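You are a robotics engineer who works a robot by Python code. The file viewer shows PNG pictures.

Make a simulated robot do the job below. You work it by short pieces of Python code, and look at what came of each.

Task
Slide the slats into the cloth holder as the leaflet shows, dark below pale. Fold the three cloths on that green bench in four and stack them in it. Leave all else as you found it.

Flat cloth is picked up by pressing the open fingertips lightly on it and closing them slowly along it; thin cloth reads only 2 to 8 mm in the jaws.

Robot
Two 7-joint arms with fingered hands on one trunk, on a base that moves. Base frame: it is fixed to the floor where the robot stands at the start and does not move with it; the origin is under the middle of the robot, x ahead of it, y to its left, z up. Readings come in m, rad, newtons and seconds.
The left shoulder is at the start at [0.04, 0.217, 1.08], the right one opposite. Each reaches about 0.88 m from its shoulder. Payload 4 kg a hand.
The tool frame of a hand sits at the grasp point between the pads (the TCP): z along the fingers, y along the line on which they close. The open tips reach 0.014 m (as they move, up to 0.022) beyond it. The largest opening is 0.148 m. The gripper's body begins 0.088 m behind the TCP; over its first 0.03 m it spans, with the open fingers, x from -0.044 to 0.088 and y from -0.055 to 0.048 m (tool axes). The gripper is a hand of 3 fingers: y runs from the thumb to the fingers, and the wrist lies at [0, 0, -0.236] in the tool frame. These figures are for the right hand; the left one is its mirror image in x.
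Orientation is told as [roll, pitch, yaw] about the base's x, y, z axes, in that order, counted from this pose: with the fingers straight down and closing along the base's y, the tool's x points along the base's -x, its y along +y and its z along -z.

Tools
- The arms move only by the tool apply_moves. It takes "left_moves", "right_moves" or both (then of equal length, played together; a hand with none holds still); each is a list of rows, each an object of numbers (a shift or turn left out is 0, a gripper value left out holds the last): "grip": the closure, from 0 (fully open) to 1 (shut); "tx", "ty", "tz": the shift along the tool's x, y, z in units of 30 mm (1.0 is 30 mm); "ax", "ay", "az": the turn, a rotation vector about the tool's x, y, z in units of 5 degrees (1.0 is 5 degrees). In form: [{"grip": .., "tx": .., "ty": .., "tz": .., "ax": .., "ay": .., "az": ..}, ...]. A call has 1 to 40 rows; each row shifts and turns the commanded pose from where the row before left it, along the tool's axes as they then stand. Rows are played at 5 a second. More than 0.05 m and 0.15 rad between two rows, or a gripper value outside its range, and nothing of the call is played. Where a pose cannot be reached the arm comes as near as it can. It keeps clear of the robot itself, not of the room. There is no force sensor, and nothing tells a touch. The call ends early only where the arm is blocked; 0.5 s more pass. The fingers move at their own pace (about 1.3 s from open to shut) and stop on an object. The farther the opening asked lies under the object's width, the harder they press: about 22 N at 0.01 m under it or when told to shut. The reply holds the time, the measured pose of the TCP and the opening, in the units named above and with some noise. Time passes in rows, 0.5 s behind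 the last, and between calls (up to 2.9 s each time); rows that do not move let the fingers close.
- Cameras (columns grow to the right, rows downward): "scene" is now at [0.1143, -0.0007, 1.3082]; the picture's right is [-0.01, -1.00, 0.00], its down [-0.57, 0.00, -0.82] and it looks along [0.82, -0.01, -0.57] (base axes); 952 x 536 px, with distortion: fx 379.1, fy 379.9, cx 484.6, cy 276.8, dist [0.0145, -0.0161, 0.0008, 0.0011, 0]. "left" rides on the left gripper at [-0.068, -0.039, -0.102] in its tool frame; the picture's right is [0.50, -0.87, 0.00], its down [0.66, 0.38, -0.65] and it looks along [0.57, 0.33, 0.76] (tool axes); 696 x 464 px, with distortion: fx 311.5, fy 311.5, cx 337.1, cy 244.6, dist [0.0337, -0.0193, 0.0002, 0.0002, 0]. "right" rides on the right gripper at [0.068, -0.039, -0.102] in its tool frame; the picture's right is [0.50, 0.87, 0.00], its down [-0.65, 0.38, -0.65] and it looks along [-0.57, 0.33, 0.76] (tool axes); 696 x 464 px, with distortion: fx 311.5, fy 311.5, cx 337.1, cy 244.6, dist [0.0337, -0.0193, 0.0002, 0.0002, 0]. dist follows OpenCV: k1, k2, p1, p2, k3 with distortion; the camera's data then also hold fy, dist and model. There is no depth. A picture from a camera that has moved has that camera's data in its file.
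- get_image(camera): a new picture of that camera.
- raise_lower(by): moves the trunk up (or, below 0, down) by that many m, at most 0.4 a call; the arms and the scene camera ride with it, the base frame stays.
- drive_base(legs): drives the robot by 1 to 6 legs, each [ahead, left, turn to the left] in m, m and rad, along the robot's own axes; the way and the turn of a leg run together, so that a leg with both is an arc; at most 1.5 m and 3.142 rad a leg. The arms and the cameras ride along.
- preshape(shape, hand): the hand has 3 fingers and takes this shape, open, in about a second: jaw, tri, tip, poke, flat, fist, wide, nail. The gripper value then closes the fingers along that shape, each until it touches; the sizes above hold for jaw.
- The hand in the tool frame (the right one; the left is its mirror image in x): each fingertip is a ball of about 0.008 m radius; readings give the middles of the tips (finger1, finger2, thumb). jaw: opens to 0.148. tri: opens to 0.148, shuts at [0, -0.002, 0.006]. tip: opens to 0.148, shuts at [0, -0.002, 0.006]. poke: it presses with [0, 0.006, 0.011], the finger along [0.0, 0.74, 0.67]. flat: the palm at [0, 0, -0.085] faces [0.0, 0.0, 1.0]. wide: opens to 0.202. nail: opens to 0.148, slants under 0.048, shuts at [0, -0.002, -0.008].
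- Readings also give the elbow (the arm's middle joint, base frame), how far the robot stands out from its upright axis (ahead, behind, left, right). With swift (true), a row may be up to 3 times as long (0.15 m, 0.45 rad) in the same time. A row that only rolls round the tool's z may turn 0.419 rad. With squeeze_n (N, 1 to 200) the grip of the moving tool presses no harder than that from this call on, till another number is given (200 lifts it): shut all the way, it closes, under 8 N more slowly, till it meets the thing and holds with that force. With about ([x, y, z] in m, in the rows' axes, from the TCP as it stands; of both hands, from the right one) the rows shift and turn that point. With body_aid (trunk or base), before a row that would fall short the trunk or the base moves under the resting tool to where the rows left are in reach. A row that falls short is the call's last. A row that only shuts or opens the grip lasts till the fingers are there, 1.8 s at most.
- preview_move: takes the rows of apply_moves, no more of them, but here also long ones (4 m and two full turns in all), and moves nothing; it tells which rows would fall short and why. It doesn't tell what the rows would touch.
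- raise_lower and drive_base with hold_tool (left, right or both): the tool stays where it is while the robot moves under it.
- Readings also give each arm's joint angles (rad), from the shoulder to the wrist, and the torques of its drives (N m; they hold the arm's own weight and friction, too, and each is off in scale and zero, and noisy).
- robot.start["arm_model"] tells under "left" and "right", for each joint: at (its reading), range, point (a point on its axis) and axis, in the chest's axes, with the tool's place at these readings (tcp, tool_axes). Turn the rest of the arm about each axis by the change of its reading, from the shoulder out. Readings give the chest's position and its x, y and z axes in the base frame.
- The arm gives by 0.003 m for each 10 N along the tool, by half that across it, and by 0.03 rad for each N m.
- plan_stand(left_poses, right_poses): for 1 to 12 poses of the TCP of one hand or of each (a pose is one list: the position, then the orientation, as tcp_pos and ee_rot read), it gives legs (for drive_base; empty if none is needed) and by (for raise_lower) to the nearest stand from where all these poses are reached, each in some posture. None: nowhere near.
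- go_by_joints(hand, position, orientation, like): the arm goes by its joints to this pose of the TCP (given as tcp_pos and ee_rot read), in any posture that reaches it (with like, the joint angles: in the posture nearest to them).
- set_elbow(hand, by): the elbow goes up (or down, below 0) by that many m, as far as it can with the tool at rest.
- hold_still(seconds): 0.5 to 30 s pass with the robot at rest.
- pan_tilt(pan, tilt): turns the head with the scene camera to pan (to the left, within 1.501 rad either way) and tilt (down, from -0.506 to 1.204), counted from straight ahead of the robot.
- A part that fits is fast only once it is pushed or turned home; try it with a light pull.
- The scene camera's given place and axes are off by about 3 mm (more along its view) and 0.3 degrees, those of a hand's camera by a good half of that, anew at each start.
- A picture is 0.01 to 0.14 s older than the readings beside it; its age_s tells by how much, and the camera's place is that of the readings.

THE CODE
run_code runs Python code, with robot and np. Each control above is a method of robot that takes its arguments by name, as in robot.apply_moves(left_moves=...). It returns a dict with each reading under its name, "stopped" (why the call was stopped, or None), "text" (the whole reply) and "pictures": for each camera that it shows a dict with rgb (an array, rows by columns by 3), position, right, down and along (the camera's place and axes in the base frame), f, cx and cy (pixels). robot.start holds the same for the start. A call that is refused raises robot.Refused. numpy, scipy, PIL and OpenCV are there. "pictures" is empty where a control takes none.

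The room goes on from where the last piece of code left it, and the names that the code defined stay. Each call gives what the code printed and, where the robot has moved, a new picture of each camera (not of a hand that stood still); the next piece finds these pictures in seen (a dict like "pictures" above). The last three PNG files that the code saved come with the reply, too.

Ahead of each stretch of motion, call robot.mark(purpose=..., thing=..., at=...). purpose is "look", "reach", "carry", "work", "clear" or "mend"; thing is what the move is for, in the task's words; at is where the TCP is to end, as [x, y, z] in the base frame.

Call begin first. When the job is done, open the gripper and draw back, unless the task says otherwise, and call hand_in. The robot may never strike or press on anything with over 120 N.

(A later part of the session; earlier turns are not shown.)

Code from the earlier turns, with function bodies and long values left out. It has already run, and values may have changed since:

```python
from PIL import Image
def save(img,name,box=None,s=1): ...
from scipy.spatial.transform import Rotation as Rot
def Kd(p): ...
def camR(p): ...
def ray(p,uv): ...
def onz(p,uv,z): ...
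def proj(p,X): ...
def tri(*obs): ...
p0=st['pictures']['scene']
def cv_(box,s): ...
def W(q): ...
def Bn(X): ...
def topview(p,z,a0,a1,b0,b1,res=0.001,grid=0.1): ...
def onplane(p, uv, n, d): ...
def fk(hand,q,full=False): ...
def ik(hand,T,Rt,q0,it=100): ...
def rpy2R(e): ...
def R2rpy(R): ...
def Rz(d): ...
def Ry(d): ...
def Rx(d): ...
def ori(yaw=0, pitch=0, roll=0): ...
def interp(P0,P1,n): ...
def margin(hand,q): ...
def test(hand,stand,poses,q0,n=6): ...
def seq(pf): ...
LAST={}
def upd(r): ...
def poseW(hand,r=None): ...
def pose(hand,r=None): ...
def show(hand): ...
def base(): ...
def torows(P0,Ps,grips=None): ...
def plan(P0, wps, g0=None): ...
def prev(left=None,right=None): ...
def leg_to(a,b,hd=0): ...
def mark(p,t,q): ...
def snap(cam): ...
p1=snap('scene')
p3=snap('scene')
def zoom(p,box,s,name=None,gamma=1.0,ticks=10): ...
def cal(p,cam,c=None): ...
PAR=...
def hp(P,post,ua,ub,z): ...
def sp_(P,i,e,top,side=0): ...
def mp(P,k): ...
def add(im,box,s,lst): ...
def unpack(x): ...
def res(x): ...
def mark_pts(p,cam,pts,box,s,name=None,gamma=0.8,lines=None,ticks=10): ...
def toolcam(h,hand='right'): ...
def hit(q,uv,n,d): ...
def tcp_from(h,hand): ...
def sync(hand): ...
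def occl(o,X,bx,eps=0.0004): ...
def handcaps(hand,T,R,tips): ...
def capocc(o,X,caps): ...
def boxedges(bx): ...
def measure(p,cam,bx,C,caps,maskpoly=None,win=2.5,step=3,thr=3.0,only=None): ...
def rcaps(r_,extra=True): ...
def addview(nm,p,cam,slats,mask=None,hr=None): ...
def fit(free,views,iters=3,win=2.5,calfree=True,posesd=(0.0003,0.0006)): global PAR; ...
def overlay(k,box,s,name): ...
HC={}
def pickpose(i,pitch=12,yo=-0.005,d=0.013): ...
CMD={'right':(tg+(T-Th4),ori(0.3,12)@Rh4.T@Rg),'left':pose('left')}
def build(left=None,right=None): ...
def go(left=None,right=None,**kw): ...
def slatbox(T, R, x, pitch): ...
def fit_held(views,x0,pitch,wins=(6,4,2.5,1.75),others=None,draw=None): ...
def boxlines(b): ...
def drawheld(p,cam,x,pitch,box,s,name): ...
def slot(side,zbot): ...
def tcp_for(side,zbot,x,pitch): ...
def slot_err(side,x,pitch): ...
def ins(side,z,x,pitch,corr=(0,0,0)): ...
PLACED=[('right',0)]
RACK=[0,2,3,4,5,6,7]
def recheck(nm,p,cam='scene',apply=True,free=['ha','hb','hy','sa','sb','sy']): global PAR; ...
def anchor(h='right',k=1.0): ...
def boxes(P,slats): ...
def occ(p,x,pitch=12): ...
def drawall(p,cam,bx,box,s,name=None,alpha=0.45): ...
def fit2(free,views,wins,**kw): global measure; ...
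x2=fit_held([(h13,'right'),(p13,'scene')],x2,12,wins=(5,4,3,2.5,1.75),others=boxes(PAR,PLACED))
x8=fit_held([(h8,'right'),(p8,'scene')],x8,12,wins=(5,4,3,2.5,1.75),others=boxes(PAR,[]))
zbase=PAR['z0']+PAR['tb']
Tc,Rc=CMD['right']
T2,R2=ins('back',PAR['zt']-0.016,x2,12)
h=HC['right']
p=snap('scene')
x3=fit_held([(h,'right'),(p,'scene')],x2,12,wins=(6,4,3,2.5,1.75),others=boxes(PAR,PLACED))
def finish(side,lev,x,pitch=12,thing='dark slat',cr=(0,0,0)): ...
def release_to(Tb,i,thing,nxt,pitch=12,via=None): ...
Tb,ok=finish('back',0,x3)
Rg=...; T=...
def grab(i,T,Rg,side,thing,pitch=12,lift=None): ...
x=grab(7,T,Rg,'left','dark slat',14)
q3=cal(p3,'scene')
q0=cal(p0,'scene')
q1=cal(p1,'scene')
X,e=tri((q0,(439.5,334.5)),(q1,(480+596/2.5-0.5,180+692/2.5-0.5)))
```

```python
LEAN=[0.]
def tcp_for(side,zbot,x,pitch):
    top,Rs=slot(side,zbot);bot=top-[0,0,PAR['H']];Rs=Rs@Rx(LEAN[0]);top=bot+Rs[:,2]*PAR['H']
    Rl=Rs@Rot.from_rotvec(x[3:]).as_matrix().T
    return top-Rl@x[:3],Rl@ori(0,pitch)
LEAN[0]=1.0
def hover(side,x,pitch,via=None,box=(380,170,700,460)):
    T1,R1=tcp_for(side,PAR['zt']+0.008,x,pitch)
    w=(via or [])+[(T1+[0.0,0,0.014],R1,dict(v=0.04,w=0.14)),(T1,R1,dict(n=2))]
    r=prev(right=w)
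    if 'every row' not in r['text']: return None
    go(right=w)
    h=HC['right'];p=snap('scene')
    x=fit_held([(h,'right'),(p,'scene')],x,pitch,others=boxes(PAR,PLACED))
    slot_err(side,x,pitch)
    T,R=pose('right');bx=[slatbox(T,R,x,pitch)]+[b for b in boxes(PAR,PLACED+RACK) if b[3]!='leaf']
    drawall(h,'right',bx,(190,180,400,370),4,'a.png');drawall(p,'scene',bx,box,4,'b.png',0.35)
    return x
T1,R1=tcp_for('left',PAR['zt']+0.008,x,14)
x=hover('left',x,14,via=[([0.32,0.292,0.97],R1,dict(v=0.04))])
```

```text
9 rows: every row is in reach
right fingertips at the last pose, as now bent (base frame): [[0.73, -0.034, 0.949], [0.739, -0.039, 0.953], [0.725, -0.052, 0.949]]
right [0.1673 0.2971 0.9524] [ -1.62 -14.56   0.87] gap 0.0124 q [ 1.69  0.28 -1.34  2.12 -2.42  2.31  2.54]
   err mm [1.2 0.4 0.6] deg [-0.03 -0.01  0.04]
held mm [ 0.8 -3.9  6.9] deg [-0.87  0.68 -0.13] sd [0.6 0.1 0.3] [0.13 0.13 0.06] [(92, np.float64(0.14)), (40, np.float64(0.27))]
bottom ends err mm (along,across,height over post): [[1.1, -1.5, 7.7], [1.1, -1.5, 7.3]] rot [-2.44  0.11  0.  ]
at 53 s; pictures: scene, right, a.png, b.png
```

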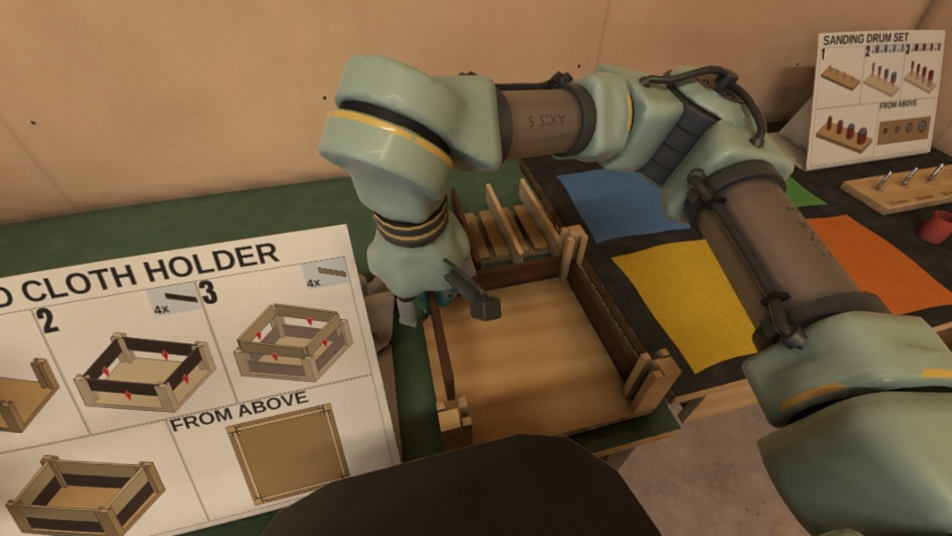

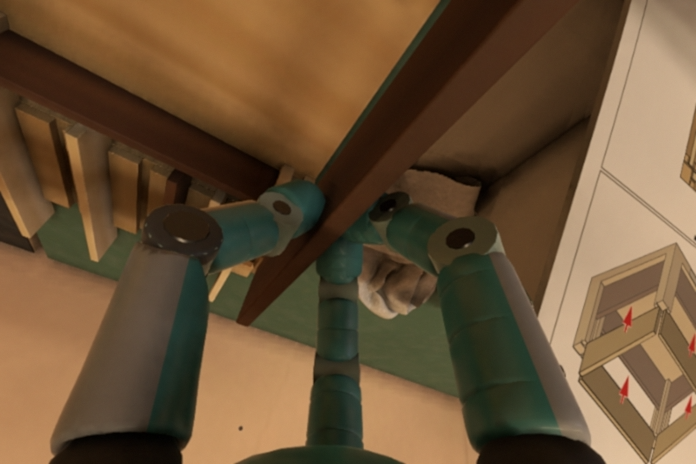

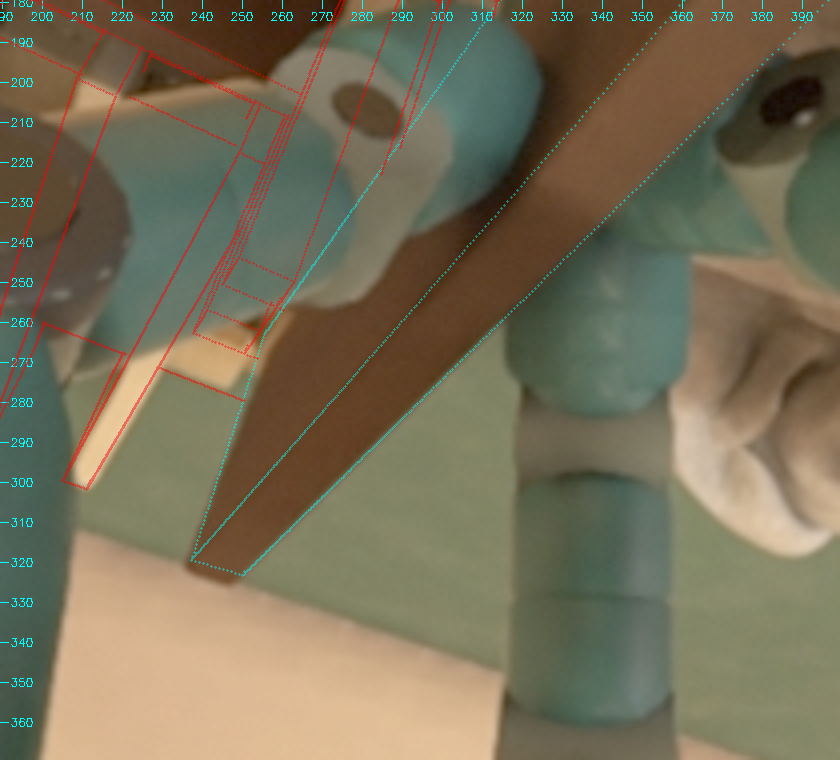

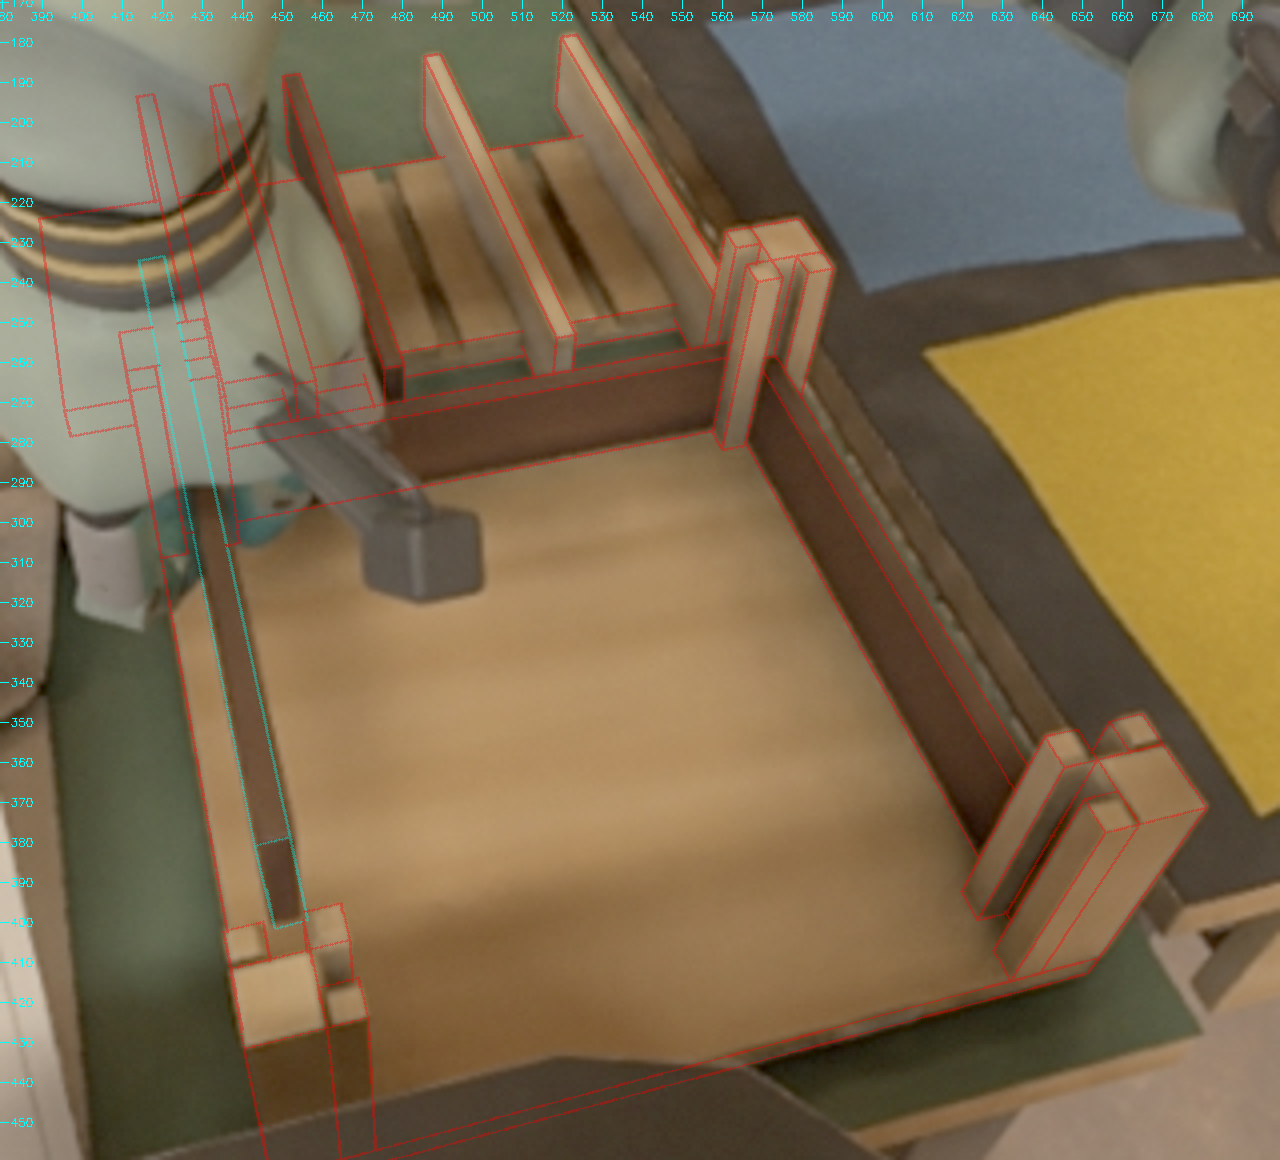

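```python
xl=np.r_[0.0008,-0.0046,0.008,np.radians([2.54,0.56,-0.11])]
h=HC['right'];p=snap('scene')
slot_err('left',xl,14)
x=fit_held([(h,'right'),(p,'scene')],xl,14,wins=(2,1.75),others=boxes(PAR,PLACED))
slot_err('left',x,14)
T,R=pose('right');bx=[slatbox(T,R,x,14)]+[b for b in boxes(PAR,PLACED+RACK) if b[3]!='leaf']
a=drawall(p,'scene',bx,(425,365,485,435),10,None,0.5);Image.fromarray(np.hstack([a,zoom(p,(425,365,485,435),10,None,0.6)])).save('a.png')
```

```text
bottom ends err mm (along,across,height over post): [[1.2, 0.4, 8.6], [1.2, 0.5, 8.6]] rot [ 0.97 -0.01  0.04]
held mm [ 0.6 -5.4  9.5] deg [ 3.49  0.77 -0.07] sd [0.6 0.1 0.2] [0.13 0.12 0.05] [(87, np.float64(0.16)), (72, np.float64(0.57))]
bottom ends err mm (along,across,height over post): [[0.8, 0.2, 10.5], [0.8, 0.6, 9.7]] rot [1.92 0.2  0.08]
at 53 s; pictures: a.png
```

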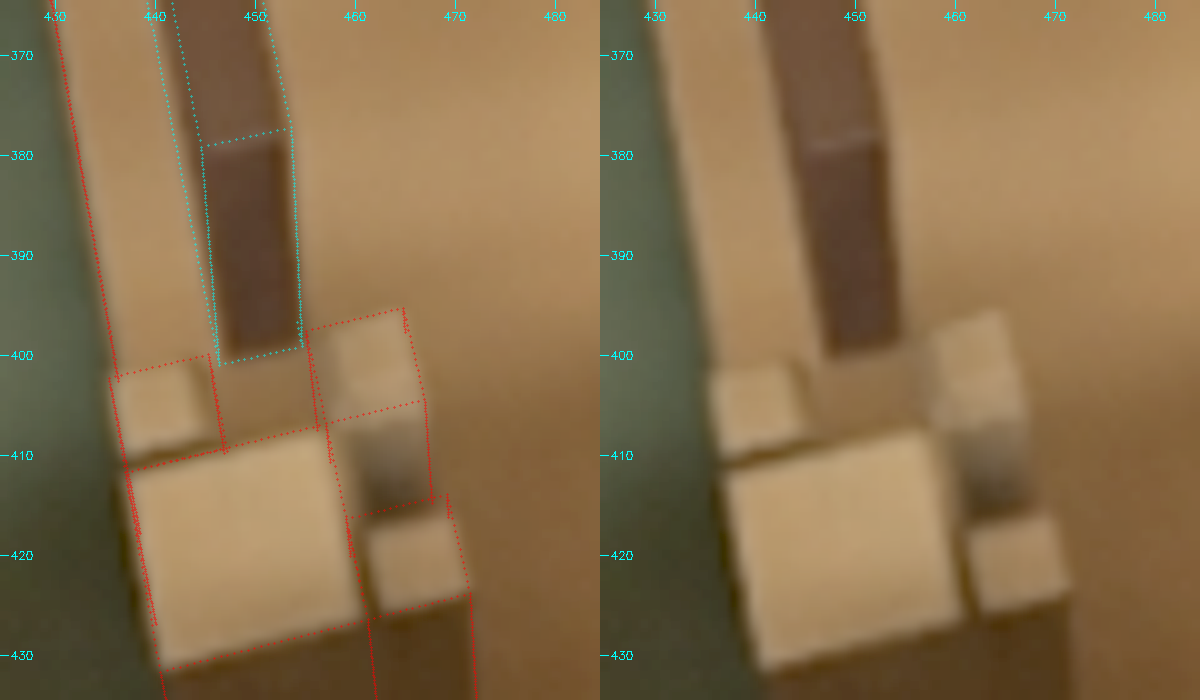

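```python
def enter(side,x,pitch,thing,lev,box=(380,170,700,460)):
    anchor(k=0.8)
    mark("work",thing,tcp_for(side,zbase+lev*PAR['H'],x,pitch)[0])
    go(right=[(*ins(side,PAR['zt']+0.003,x,pitch),dict(n=1)),(*ins(side,PAR['zt']-0.014,x,pitch),dict(n=3))])
    h=HC['right'];p=snap('scene')
    x2=fit_held([(h,'right'),(p,'scene')],x,pitch,wins=(4,2.5,1.75),others=boxes(PAR,PLACED))
    E=slot_err(side,x2,pitch)
    return x2,E[:,2].max()<-0.009
x=xl
x2,ok=enter('left',x,14,'dark slat',0)
print(ok)
```

```text
right [0.1664 0.2961 0.932 ] [ -1.56 -14.63   0.87] gap 0.0124 q [ 1.65  0.28 -1.36  2.14 -2.46  2.29  2.56]
   err mm [ 0.4 -0.6  2.1] deg [ 0.03 -0.07  0.05]
held mm [-0.1 -5.1  9. ] deg [ 3.51  0.49 -0.08] sd [0.7 0.1 0.2] [0.12 0.13 0.05] [(86, np.float64(0.13)), (56, np.float64(0.44))]
bottom ends err mm (along,across,height over post): [[-0.4, -0.5, -11.1], [-0.4, -0.1, -10.6]] rot [ 2.   -0.14  0.09]
True
at 54 s; pictures: scene, right
```

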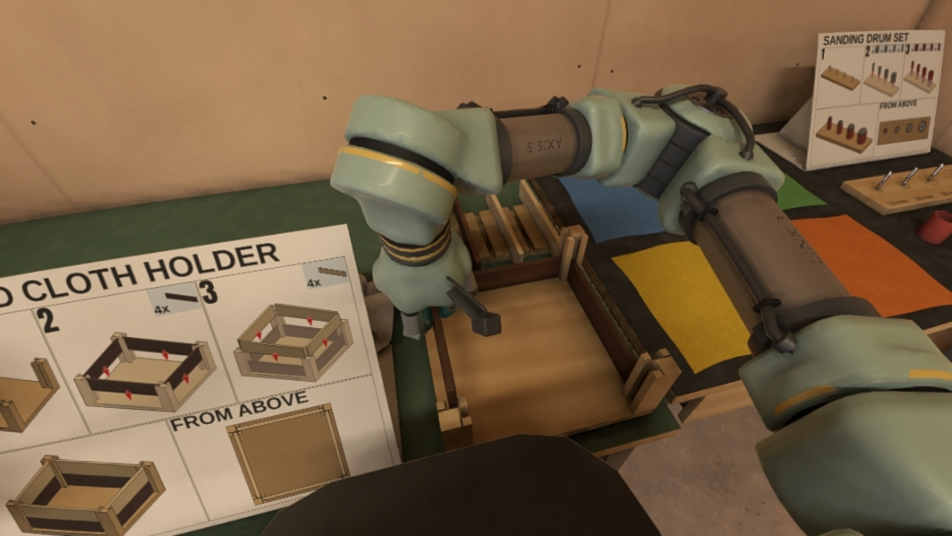

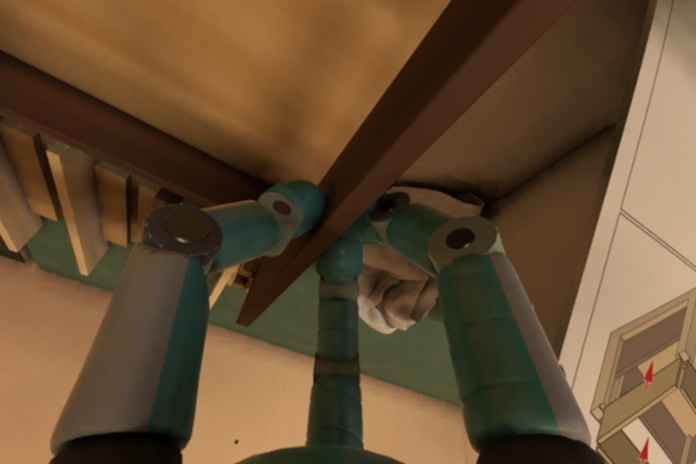

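```python
anchor(k=0.5)
Tb,ok=finish('left',0,xl,14)
if ok:
    PLACED.append(('left',0))
    T,Rg=release_to(Tb,4,'dark slat','dark slat',12,via=[([0.20,0.265,0.935],ori(0,13),dict(v=0.04)),([0.33,0.215,0.945],ori(0,12),dict(v=0.045))])
    p=snap('scene');recheck('chk',p,apply=False)
```

```text
right [0.1647 0.2958 0.8493] [ -1.56 -14.77   0.7 ] gap 0.0122 q [ 1.49  0.29 -1.49  2.18 -2.62  2.2   2.64]
   err mm [-1.4 -0.9  1.5] deg [ 0.03 -0.21 -0.11]
held mm [ 2.3 -3.3  7.5] deg [ 1.37  0.4  -0.47] sd [2.5 0.2 0.4] [0.16 0.32 0.17] [(65, np.float64(0.18)), (27, np.float64(0.25))]
bottom ends err mm (along,across,height over post): [[0.4, 0.5, -95.8], [0.4, -1.4, -94.3]] rot [-0.14 -0.38 -0.47]
over seat [-0.0007  0.0008]
right [0.1655 0.2953 0.8472] [ -1.62 -14.66   0.75] gap 0.0284 q [ 1.49  0.29 -1.49  2.18 -2.62  2.2   2.64]
   err mm [-0.6 -1.4 -0.6] deg [-0.03 -0.11 -0.08]
11 rows: every row is in reach
right fingertips at the last pose, as now bent (base frame): [[0.895, -0.24, 0.875], [0.926, -0.26, 0.883], [0.894, -0.277, 0.879]]
right [0.4308 0.2071 0.8843] [  0.04 -11.97   0.1 ] gap 0.0283 q [ 1.58  0.28 -1.45  1.06 -2.35  1.86  1.76]
   err mm [-0.   0.4 -0.7] deg [ 0.04  0.03 -0.19]
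shift mm/mrad {'ha': np.float64(0.0), 'hb': np.float64(-0.1), 'hy': np.float64(0.5), 'sa': np.float64(0.2), 'sb': np.float64(-0.0), 'sy': np.float64(0.3)}
at 60 s; pictures: scene, right
```

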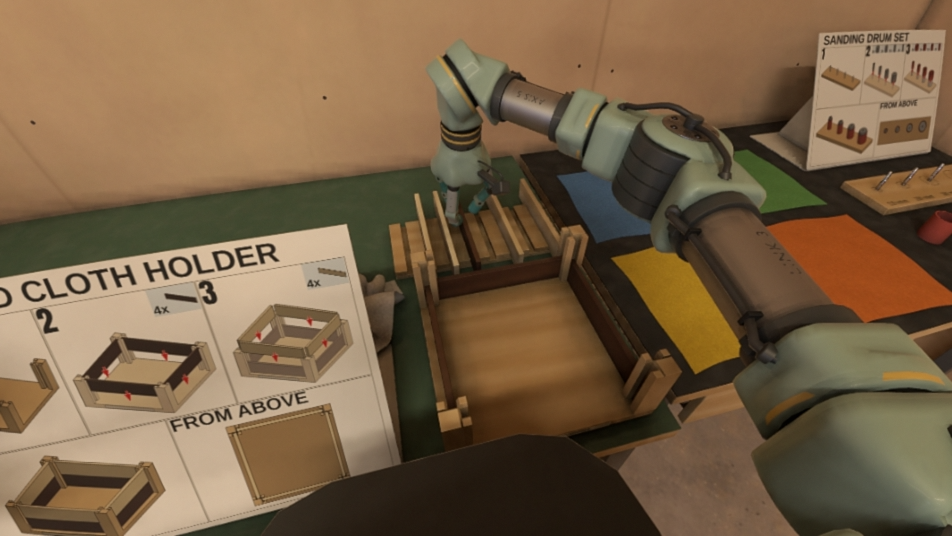

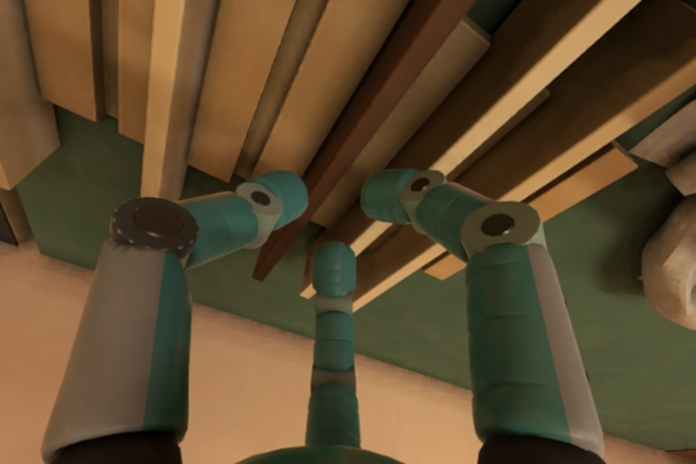

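```python
x=grab(4,T,Rg,'front','dark slat',12)
def seq2(pt):
    s=[('front',([0.05,0.17,0.965],ori(90,12))),('front',([0.05,0.17,0.847],ori(90,12)))]
    for i,side,T_,yw in[(2,'front',[0.05,0.17],90),(0,'right',[0.167,0.053],0),(5,'back',[0.285,0.17],90),(6,'left',[0.167,0.297],0)]:
        Tp,Rp=pickpose(i,pt);s+=[('up',(Tp+[0,0,0.12],Rp)),('pick%d'%i,(Tp,Rp)),('up',(Tp+[0,0,0.125],Rp)),(side,(T_+[0.965],ori(yw,pt))),(side,(T_+[0.89],ori(yw,pt)))]
    return s
for stand in [(-0.285,0.37,1.08,0),(-0.29,0.36,1.08,0)]:
    s=seq2(18);o=test('right',stand,[k[1] for k in s],LAST['right_joint angles']);print(stand)
    for (nm,_),(w_,q) in zip(s,o): print('  ',nm,round(w_,4),q.round(2),margin('right',q).min().round(2))
```

```text
right [0.4304 0.205  0.8446] [ -0.02 -11.88   0.04] gap 0.012 q [ 1.52  0.28 -1.45  1.07 -2.38  1.79  1.79]
   err mm [-0.5 -1.7 -0.4] deg [-0.02  0.12 -0.26]
right [0.4311 0.2074 0.9697] [ -0.02 -11.98   0.1 ] gap 0.0108 q [ 1.74  0.25 -1.45  0.98 -2.33  2.    1.64]
   err mm [ 0.2  0.8 -0.2] deg [-0.02  0.02 -0.21]
[[0.0041, 0.0053, 0.0043], [-0.0046, 0.0049, 0.0036], [0.0005, -0.0145, 0.005]]
held mm [-0.4 -5.4  7.5] deg [ 2.91 -0.09  0.1 ] sd [0.9 0.1 0.2] [0.11 0.16 0.05] [(101, np.float64(0.15)), (86, np.float64(0.19))]
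(-0.285, 0.37, 1.08, 0)
   front 0.0001 [ 1.71  0.99 -1.29  2.32 -1.83  1.95  0.75] 0.2
   front 0.0 [ 1.44  1.03 -1.42  2.4  -2.08  1.73  0.83] 0.12
   up 0.0001 [ 1.68  0.37 -1.39  0.79 -2.35  1.83  1.39] 0.51
   pick2 0.0 [ 1.46  0.41 -1.34  0.88 -2.39  1.64  1.54] 0.47
   up 0.0 [ 1.69  0.37 -1.39  0.78 -2.35  1.84  1.38] 0.51
   front 0.0001 [ 1.62  1.05 -1.2   2.31 -1.78  1.88  0.72] 0.2
   front 0.0 [ 1.44  1.09 -1.28  2.38 -1.92  1.73  0.76] 0.14
   up 0.0002 [ 1.68  0.46 -1.37  0.7  -2.34  1.82  1.23] 0.52
   pick0 0.0 [ 1.46  0.5  -1.31  0.8  -2.35  1.61  1.37] 0.51
   up 0.0 [ 1.69  0.45 -1.38  0.69 -2.34  1.83  1.22] 0.52
   right 0.0001 [ 1.64  1.11 -1.27  2.12 -2.33  2.09  1.85] 0.39
   right 0.0 [ 1.44  1.14 -1.29  2.18 -2.4   1.91  1.97] 0.34
   up 0.0001 [ 1.68  0.16 -1.38  0.72 -2.4   1.85  1.53] 0.46
   pick5 0.0 [ 1.47  0.2  -1.35  0.83 -2.46  1.67  1.68] 0.4
   up 0.0 [ 1.69  0.16 -1.38  0.71 -2.4   1.86  1.52] 0.46
   back 0.0001 [ 1.69  0.66 -1.43  1.31 -1.93  1.96  0.06] 0.9
   back 0.0002 [ 1.54  0.68 -1.41  1.37 -1.95  1.82  0.12] 0.91
   up 0.0001 [ 1.69  0.07 -1.39  0.64 -2.4   1.84  1.55] 0.46
   pick6 0.0 [ 1.48  0.11 -1.36  0.76 -2.46  1.66  1.71] 0.4
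   up 0.0 [ 1.7   0.06 -1.39  0.63 -2.4   1.85  1.54] 0.46
   left 0.0001 [ 1.68  0.44 -1.33  2.07 -2.47  2.25  2.36] 0.39
   left 0.0 [ 1.52  0.45 -1.4   2.12 -2.6   2.17  2.43] 0.26
(-0.29, 0.36, 1.08, 0)
   front 0.0001 [ 1.7   0.96 -1.29  2.3  -1.84  1.95  0.77] 0.21
   front 0.0 [ 1.44  0.99 -1.42  2.38 -2.09  1.74  0.85] 0.13
   up 0.0002 [ 1.68  0.33 -1.39  0.74 -2.35  1.83  1.38] 0.51
   pick2 0.0 [ 1.47  0.37 -1.34  0.84 -2.39  1.63  1.53] 0.47
   up 0.0 [ 1.69  0.33 -1.39  0.73 -2.35  1.83  1.37] 0.51
   front 0.0001 [ 1.61  1.02 -1.2   2.3  -1.8   1.88  0.74] 0.21
   front 0.0 [ 1.44  1.05 -1.27  2.36 -1.94  1.73  0.78] 0.15
   up 0.0002 [ 1.68  0.42 -1.37  0.65 -2.34  1.81  1.22] 0.52
   pick0 0.0 [ 1.46  0.46 -1.31  0.77 -2.36  1.61  1.37] 0.51
   up 0.0 [ 1.69  0.41 -1.37  0.64 -2.34  1.82  1.21] 0.52
   right 0.0 [ 1.64  1.08 -1.28  2.11 -2.34  2.1   1.87] 0.4
   right 0.0 [ 1.44  1.11 -1.29  2.17 -2.42  1.93  1.98] 0.34
   up 0.0001 [ 1.69  0.11 -1.38  0.64 -2.4   1.84  1.5 ] 0.46
   pick5 0.0 [ 1.48  0.16 -1.35  0.76 -2.45  1.66  1.66] 0.41
   up 0.0 [ 1.7   0.11 -1.38  0.63 -2.4   1.84  1.49] 0.46
   back 0.0002 [ 1.69  0.63 -1.42  1.29 -1.93  1.96  0.06] 0.9
   back 0.0002 [ 1.54  0.65 -1.4   1.35 -1.96  1.83  0.12] 0.9
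   up 0.0002 [ 1.7   0.01 -1.38  0.53 -2.4   1.82  1.51] 0.41
   pick6 0.0 [ 1.48  0.06 -1.36  0.67 -2.46  1.64  1.68] 0.41
   up 0.0001 [ 1.71 -0.   -1.38  0.51 -2.4   1.83  1.5 ] 0.4
   left 0.0001 [ 1.67  0.41 -1.33  2.03 -2.48  2.25  2.35] 0.38
   left 0.0 [ 1.52  0.42 -1.4   2.09 -2.61  2.17  2.43] 0.26
at 63 s; pictures: scene, right, a.png
```

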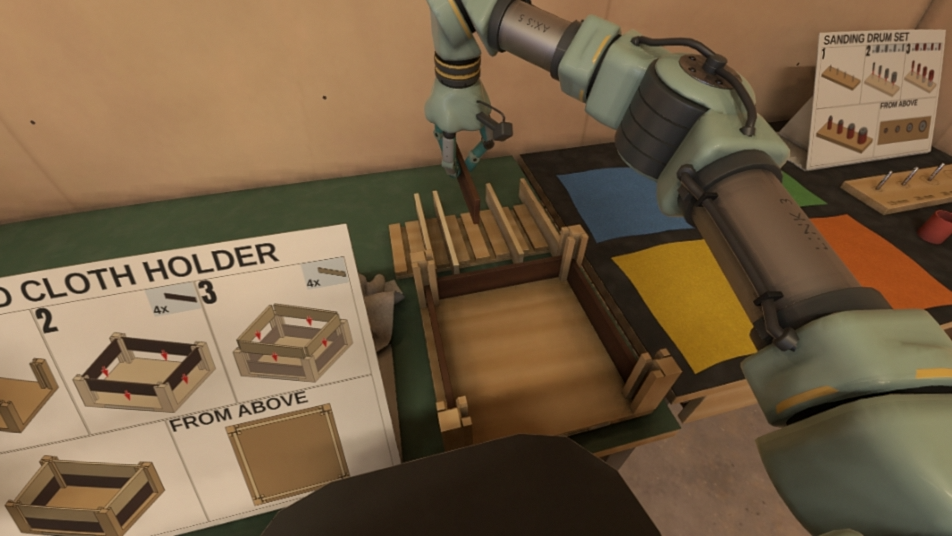

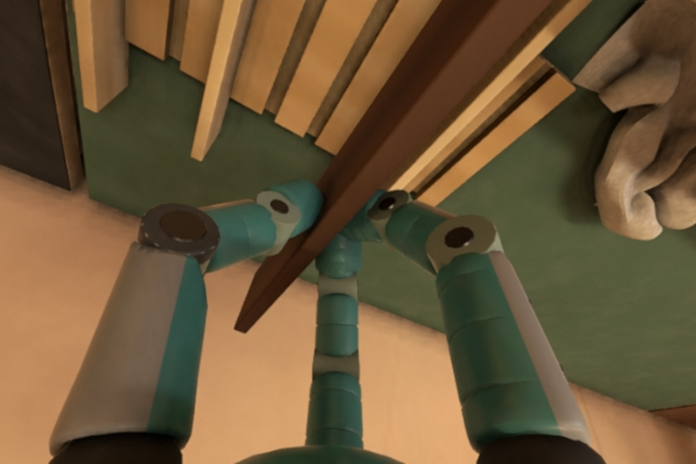

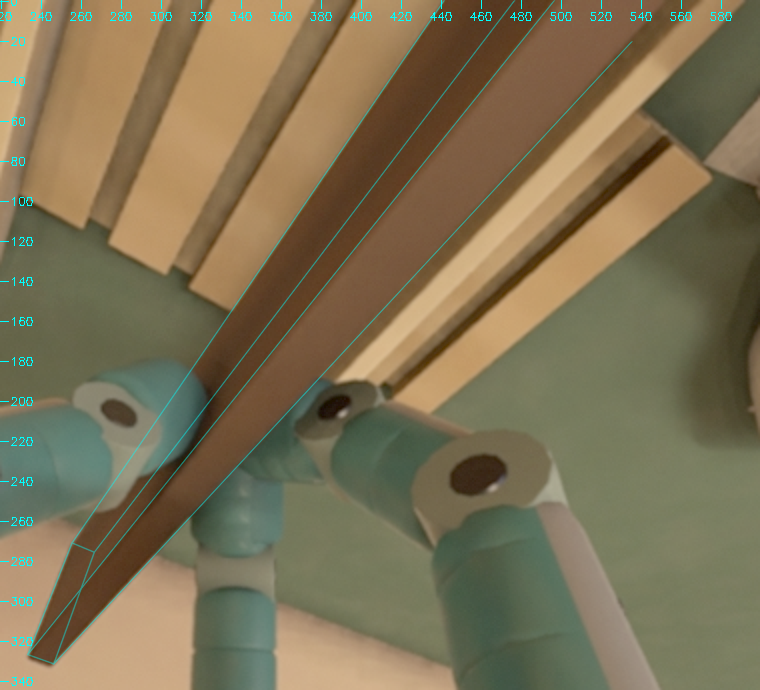

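```python
def drive(legs,**kw):
    r=upd(robot.drive_base(legs=legs,**kw))
    if r['stopped']: print('STOPPED',r['stopped'])
    for h in('left','right'): HC[h]=sync(h);CMD[h]=pose(h)
    print('base',base(),np.degrees(base()[2]).round(1));return r
drive([leg_to(-0.29,0.365)])
p=snap('scene');recheck('chk',p,apply=False)
LEAN[0]=0.5
xl=x
def hover(side,x,pitch,via=None,box=(380,170,700,460)):
    T1,R1=tcp_for(side,PAR['zt']+0.008,x,pitch)
    w=(via or [])+[(T1+[0.0,0,0.014],R1,dict(v=0.04,w=0.14)),(T1,R1,dict(n=2))]
    r=prev(right=w)
    if 'every row' not in r['text']: return None
    go(right=w)
    h=HC['right'];p=snap('scene')
    slot_err(side,x,pitch)
    x=fit_held([(h,'right'),(p,'scene')],x,pitch,wins=(2.5,2,1.75),others=boxes(PAR,PLACED))
    slot_err(side,x,pitch)
    T,R=pose('right');bx=[slatbox(T,R,x,pitch)]+[b for b in boxes(PAR,PLACED+RACK) if b[3]!='leaf']
    drawall(h,'right',bx,(190,180,400,370),4,'a.png');drawall(p,'scene',bx,box,4,'b.png',0.35)
    return x
x=hover('front',xl,12,via=[([0.20,0.18,0.972],ori(50,12),dict(v=0.04,w=0.14))],box=(430,190,750,450))
```

```text
base [-0.2927  0.367  -0.0013] -0.1
shift mm/mrad {'ha': np.float64(0.3), 'hb': np.float64(-0.2), 'hy': np.float64(-0.6), 'sa': np.float64(0.5), 'sb': np.float64(0.1), 'sy': np.float64(0.0)}
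15 rows: every row is in reach
right fingertips at the last pose, as now bent (base frame): [[0.551, -0.078, 0.946], [0.556, -0.069, 0.948], [0.57, -0.084, 0.947]]
right [0.0398 0.1724 0.9517] [ -2.45 -11.92  90.82] gap 0.0108 q [ 1.7   1.   -1.27  2.41 -1.86  1.91  0.83]
   err mm [-1.2  1.5 -0.5] deg [0.01 0.01 0.09]
bottom ends err mm (along,across,height over post): [[1.6, 1.0, 7.4], [1.6, 1.3, 7.5]] rot [ 0.51 -0.01  0.09]
held mm [ 0.3 -6.1  9. ] deg [ 2.45 -0.05  0.28] sd [0.2 0.1 0.2] [0.13 0.15 0.06] [(84, np.float64(0.31)), (81, np.float64(0.21))]
bottom ends err mm (along,across,height over post): [[2.2, -0.4, 9.0], [2.2, 0.7, 8.9]] rot [0.05 0.03 0.28]
at 69 s; pictures: scene, right, left, a.png, b.png
```

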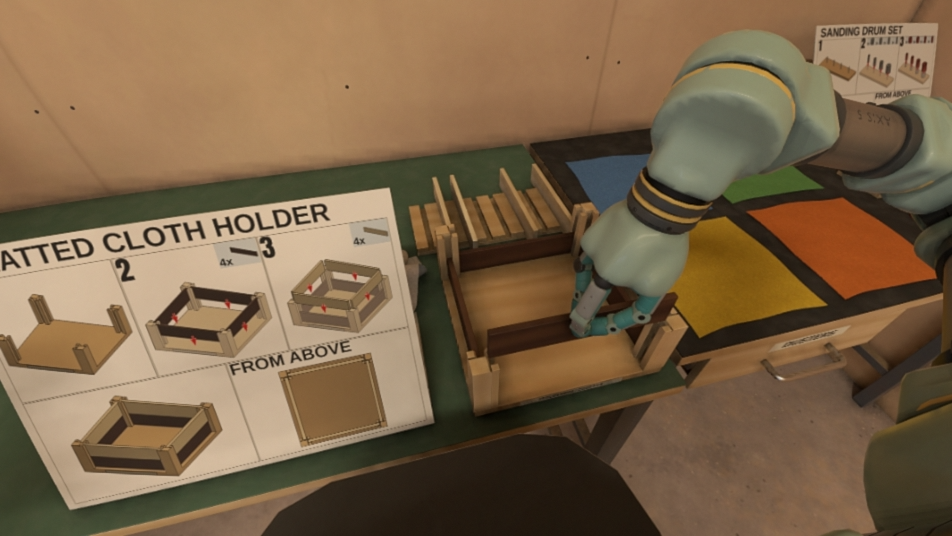

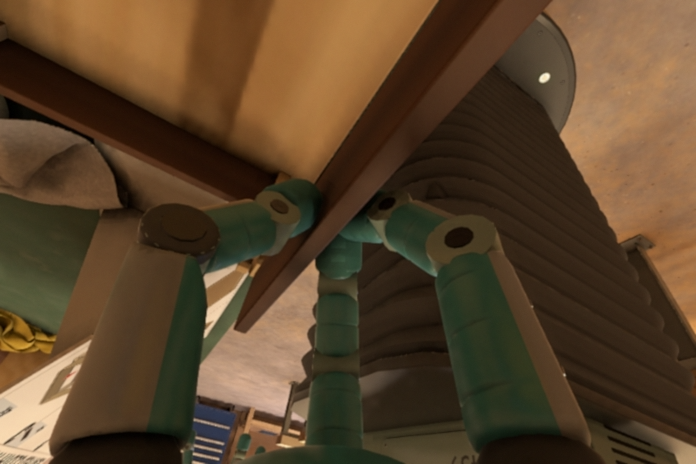

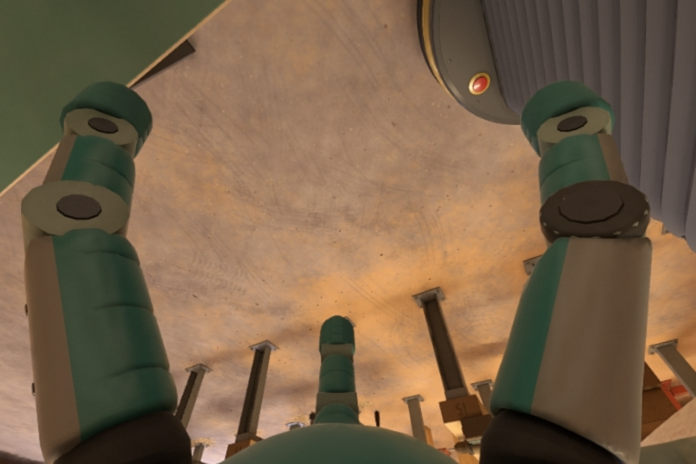

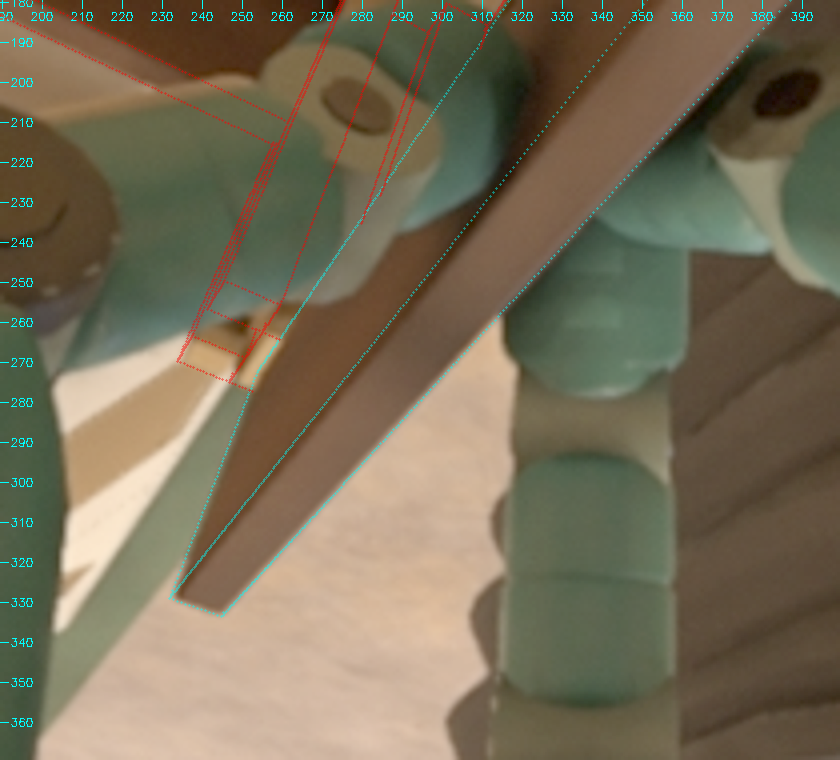

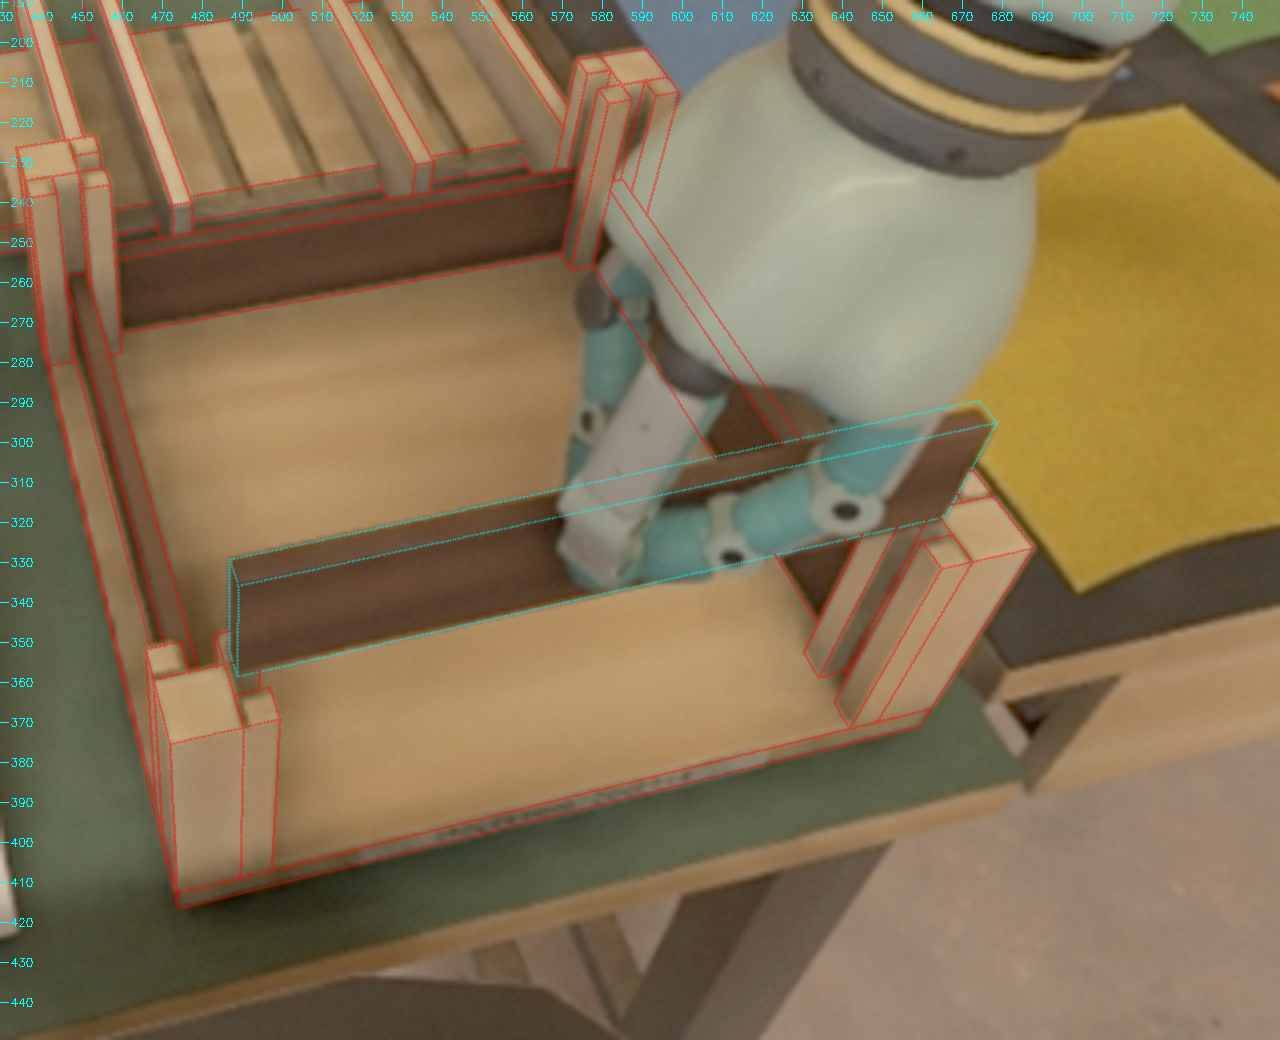

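```python
xm=0.65*xl+0.35*x
x2,ok=enter('front',xm,12,'dark slat',0);print(ok)
p=snap('scene');drawheld(p,'scene',x2,12,(450,280,700,430),5,'b.png');
```

```text
right [0.041  0.1698 0.9288] [ -2.56 -11.99  90.77] gap 0.0108 q [ 1.64  1.01 -1.3   2.43 -1.91  1.87  0.84]
   err mm [ 0.2 -0.9 -1. ] deg [ 0.07 -0.26  0.08]
held mm [ 1.7 -6.4  9.4] deg [ 3.63 -0.24  0.25] sd [0.3 0.1 0.3] [0.14 0.22 0.09] [(80, np.float64(0.25)), (66, np.float64(0.17))]
bottom ends err mm (along,across,height over post): [[1.1, -0.6, -14.0], [1.1, 0.0, -13.1]] rot [ 1.12 -0.23  0.17]
True
at 70 s; pictures: scene, right, b.png
```

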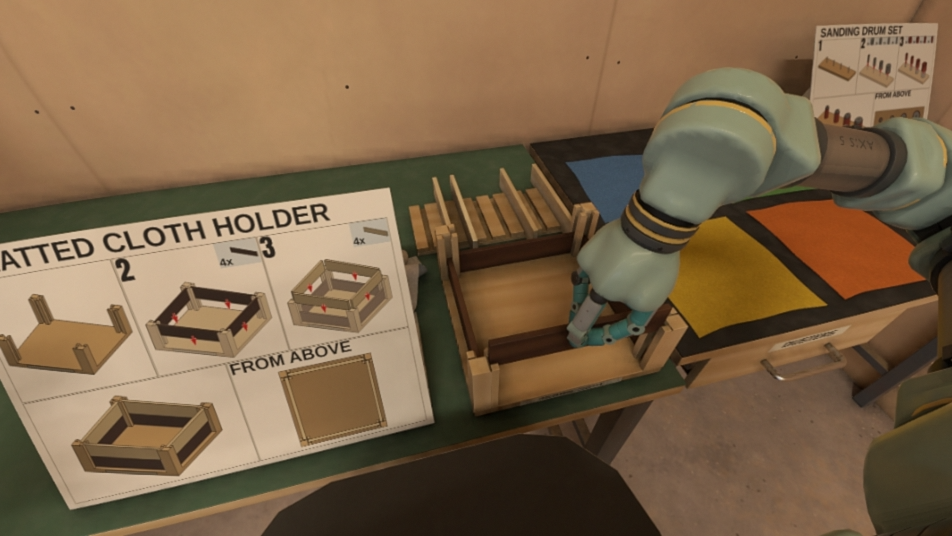

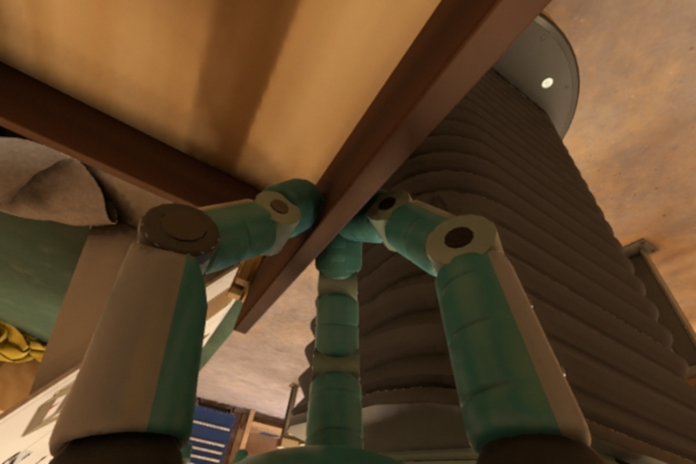

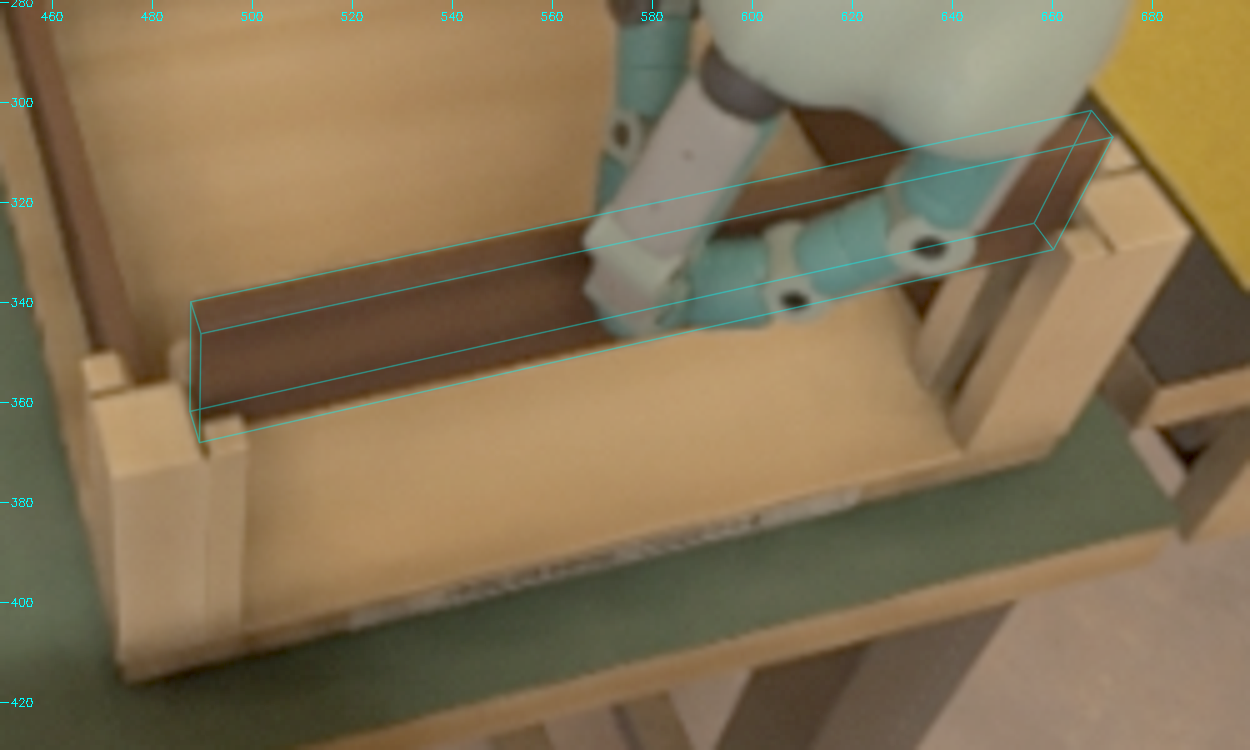

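```python
anchor(k=0.5)
r=prev(right=[(*ins('front',zbase,xm,12),dict(v=0.02))])
if 'every row' in r['text']:
    Tb,ok=finish('front',0,xm,12)
    if ok:
        PLACED.append(('front',0))
        T,Rg=release_to(Tb,2,'dark slat','pale slat',18,via=[([0.10,0.165,0.935],ori(75,13),dict(v=0.04,w=0.14)),([0.33,0.135,0.945],ori(5,18),dict(v=0.045,w=0.14))])
        p=snap('scene');recheck('chk',p,apply=False)
```

```text
5 rows: every row is in reach
right fingertips at the last pose, as now bent (base frame): [[0.551, -0.079, 0.845], [0.556, -0.071, 0.846], [0.57, -0.085, 0.844]]
right [0.0402 0.1713 0.8499] [ -2.5  -11.9   90.73] gap 0.0109 q [ 1.44  1.03 -1.4   2.47 -2.12  1.74  0.89]
   err mm [-0.5  0.6  2.2] deg [-0.02 -0.2   0.06]
held mm [-6.7 -6.4 11. ] deg [ 2.8  -0.17  0.66] sd [1.6 0.2 0.4] [0.2  0.32 0.13] [(71, np.float64(0.28)), (46, np.float64(0.3))]
bottom ends err mm (along,across,height over post): [[-6.0, -1.3, -91.0], [-6.0, 0.9, -90.7]] rot [ 0.35 -0.06  0.56]
over seat [0.0041 0.0044]
right [0.0412 0.1708 0.8473] [ -2.42 -11.96  90.78] gap 0.0291 q [ 1.44  1.03 -1.4   2.47 -2.12  1.74  0.89]
   err mm [ 0.4  0.1 -0.3] deg [ 0.04 -0.12  0.12]
16 rows: every row is in reach
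right fingertips at the last pose, as now bent (base frame): [[0.857, -0.305, 0.875], [0.886, -0.323, 0.886], [0.853, -0.341, 0.881]]
right [0.4311 0.131  0.8856] [ -0.14 -18.     0.37] gap 0.0292 q [ 1.55  0.41 -1.36  0.9  -2.38  1.72  1.52]
   err mm [0.4 0.4 0.8] deg [-0.13 -0.    0.03]
shift mm/mrad {'ha': np.float64(-0.0), 'hb': np.float64(-0.2), 'hy': np.float64(-0.1), 'sa': np.float64(0.3), 'sb': np.float64(0.0), 'sy': np.float64(-0.4)}
at 78 s; pictures: scene, right
```

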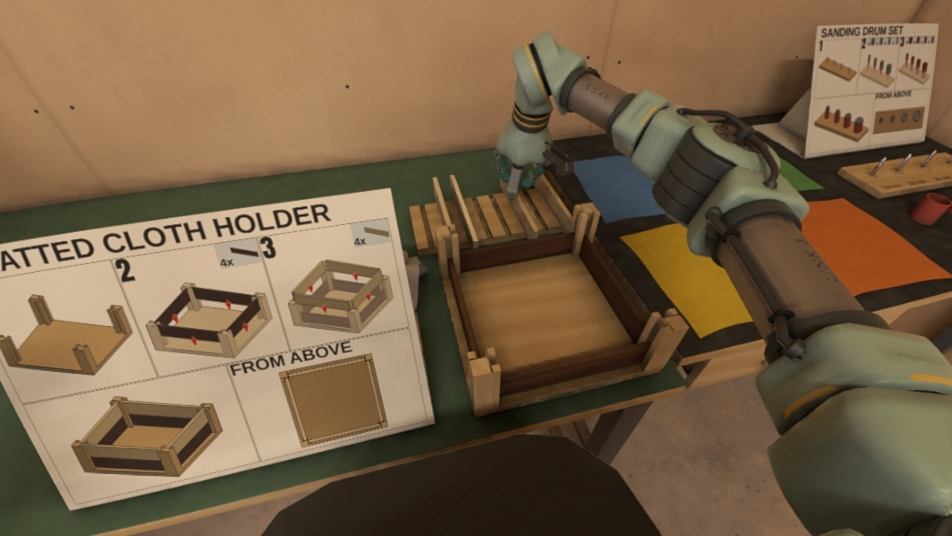

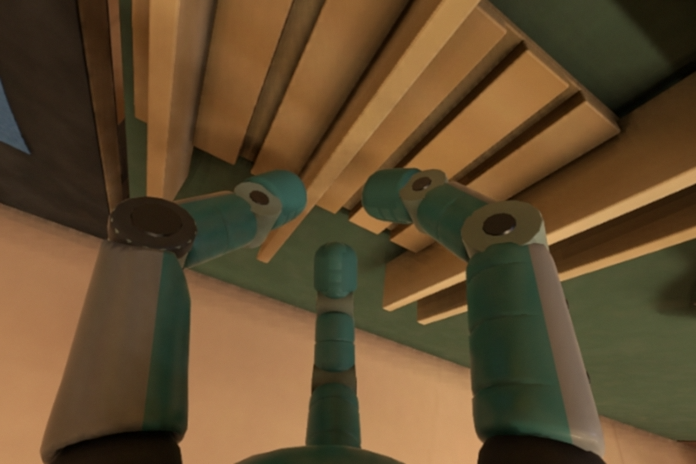

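```python
x8=np.r_[0.001,-0.0048,0.007,np.radians([2.5,0.3,0.4])]
x=grab(2,T,Rg,'front','pale slat',18)
p=snap('scene');drawheld(p,'scene',x,18,(470,100,600,220),7,'b.png');
```

```text
right [0.4325 0.1317 0.8443] [ -0.15 -17.99   0.34] gap 0.0112 q [ 1.48  0.41 -1.35  0.9  -2.39  1.64  1.55]
   err mm [ 1.9  1.  -0.5] deg [-0.14  0.01 -0.  ]
right [0.4329 0.1324 0.9694] [ -0.13 -18.11   0.36] gap 0.0119 q [ 1.71  0.37 -1.41  0.79 -2.34  1.84  1.4 ]
   err mm [ 2.2  1.7 -0.4] deg [-0.12 -0.11  0.02]
[[0.0061, 0.005, 0.0032], [-0.0047, 0.0053, 0.0043], [-0.0004, -0.0141, 0.0049]]
held mm [ 0.  -5.3  7.9] deg [ 2.16  0.28 -0.77] sd [0.7 0.1 0.2] [0.11 0.13 0.05] [(92, np.float64(0.14)), (76, np.float64(0.16))]
at 82 s; pictures: scene, right, a.png, b.png
```

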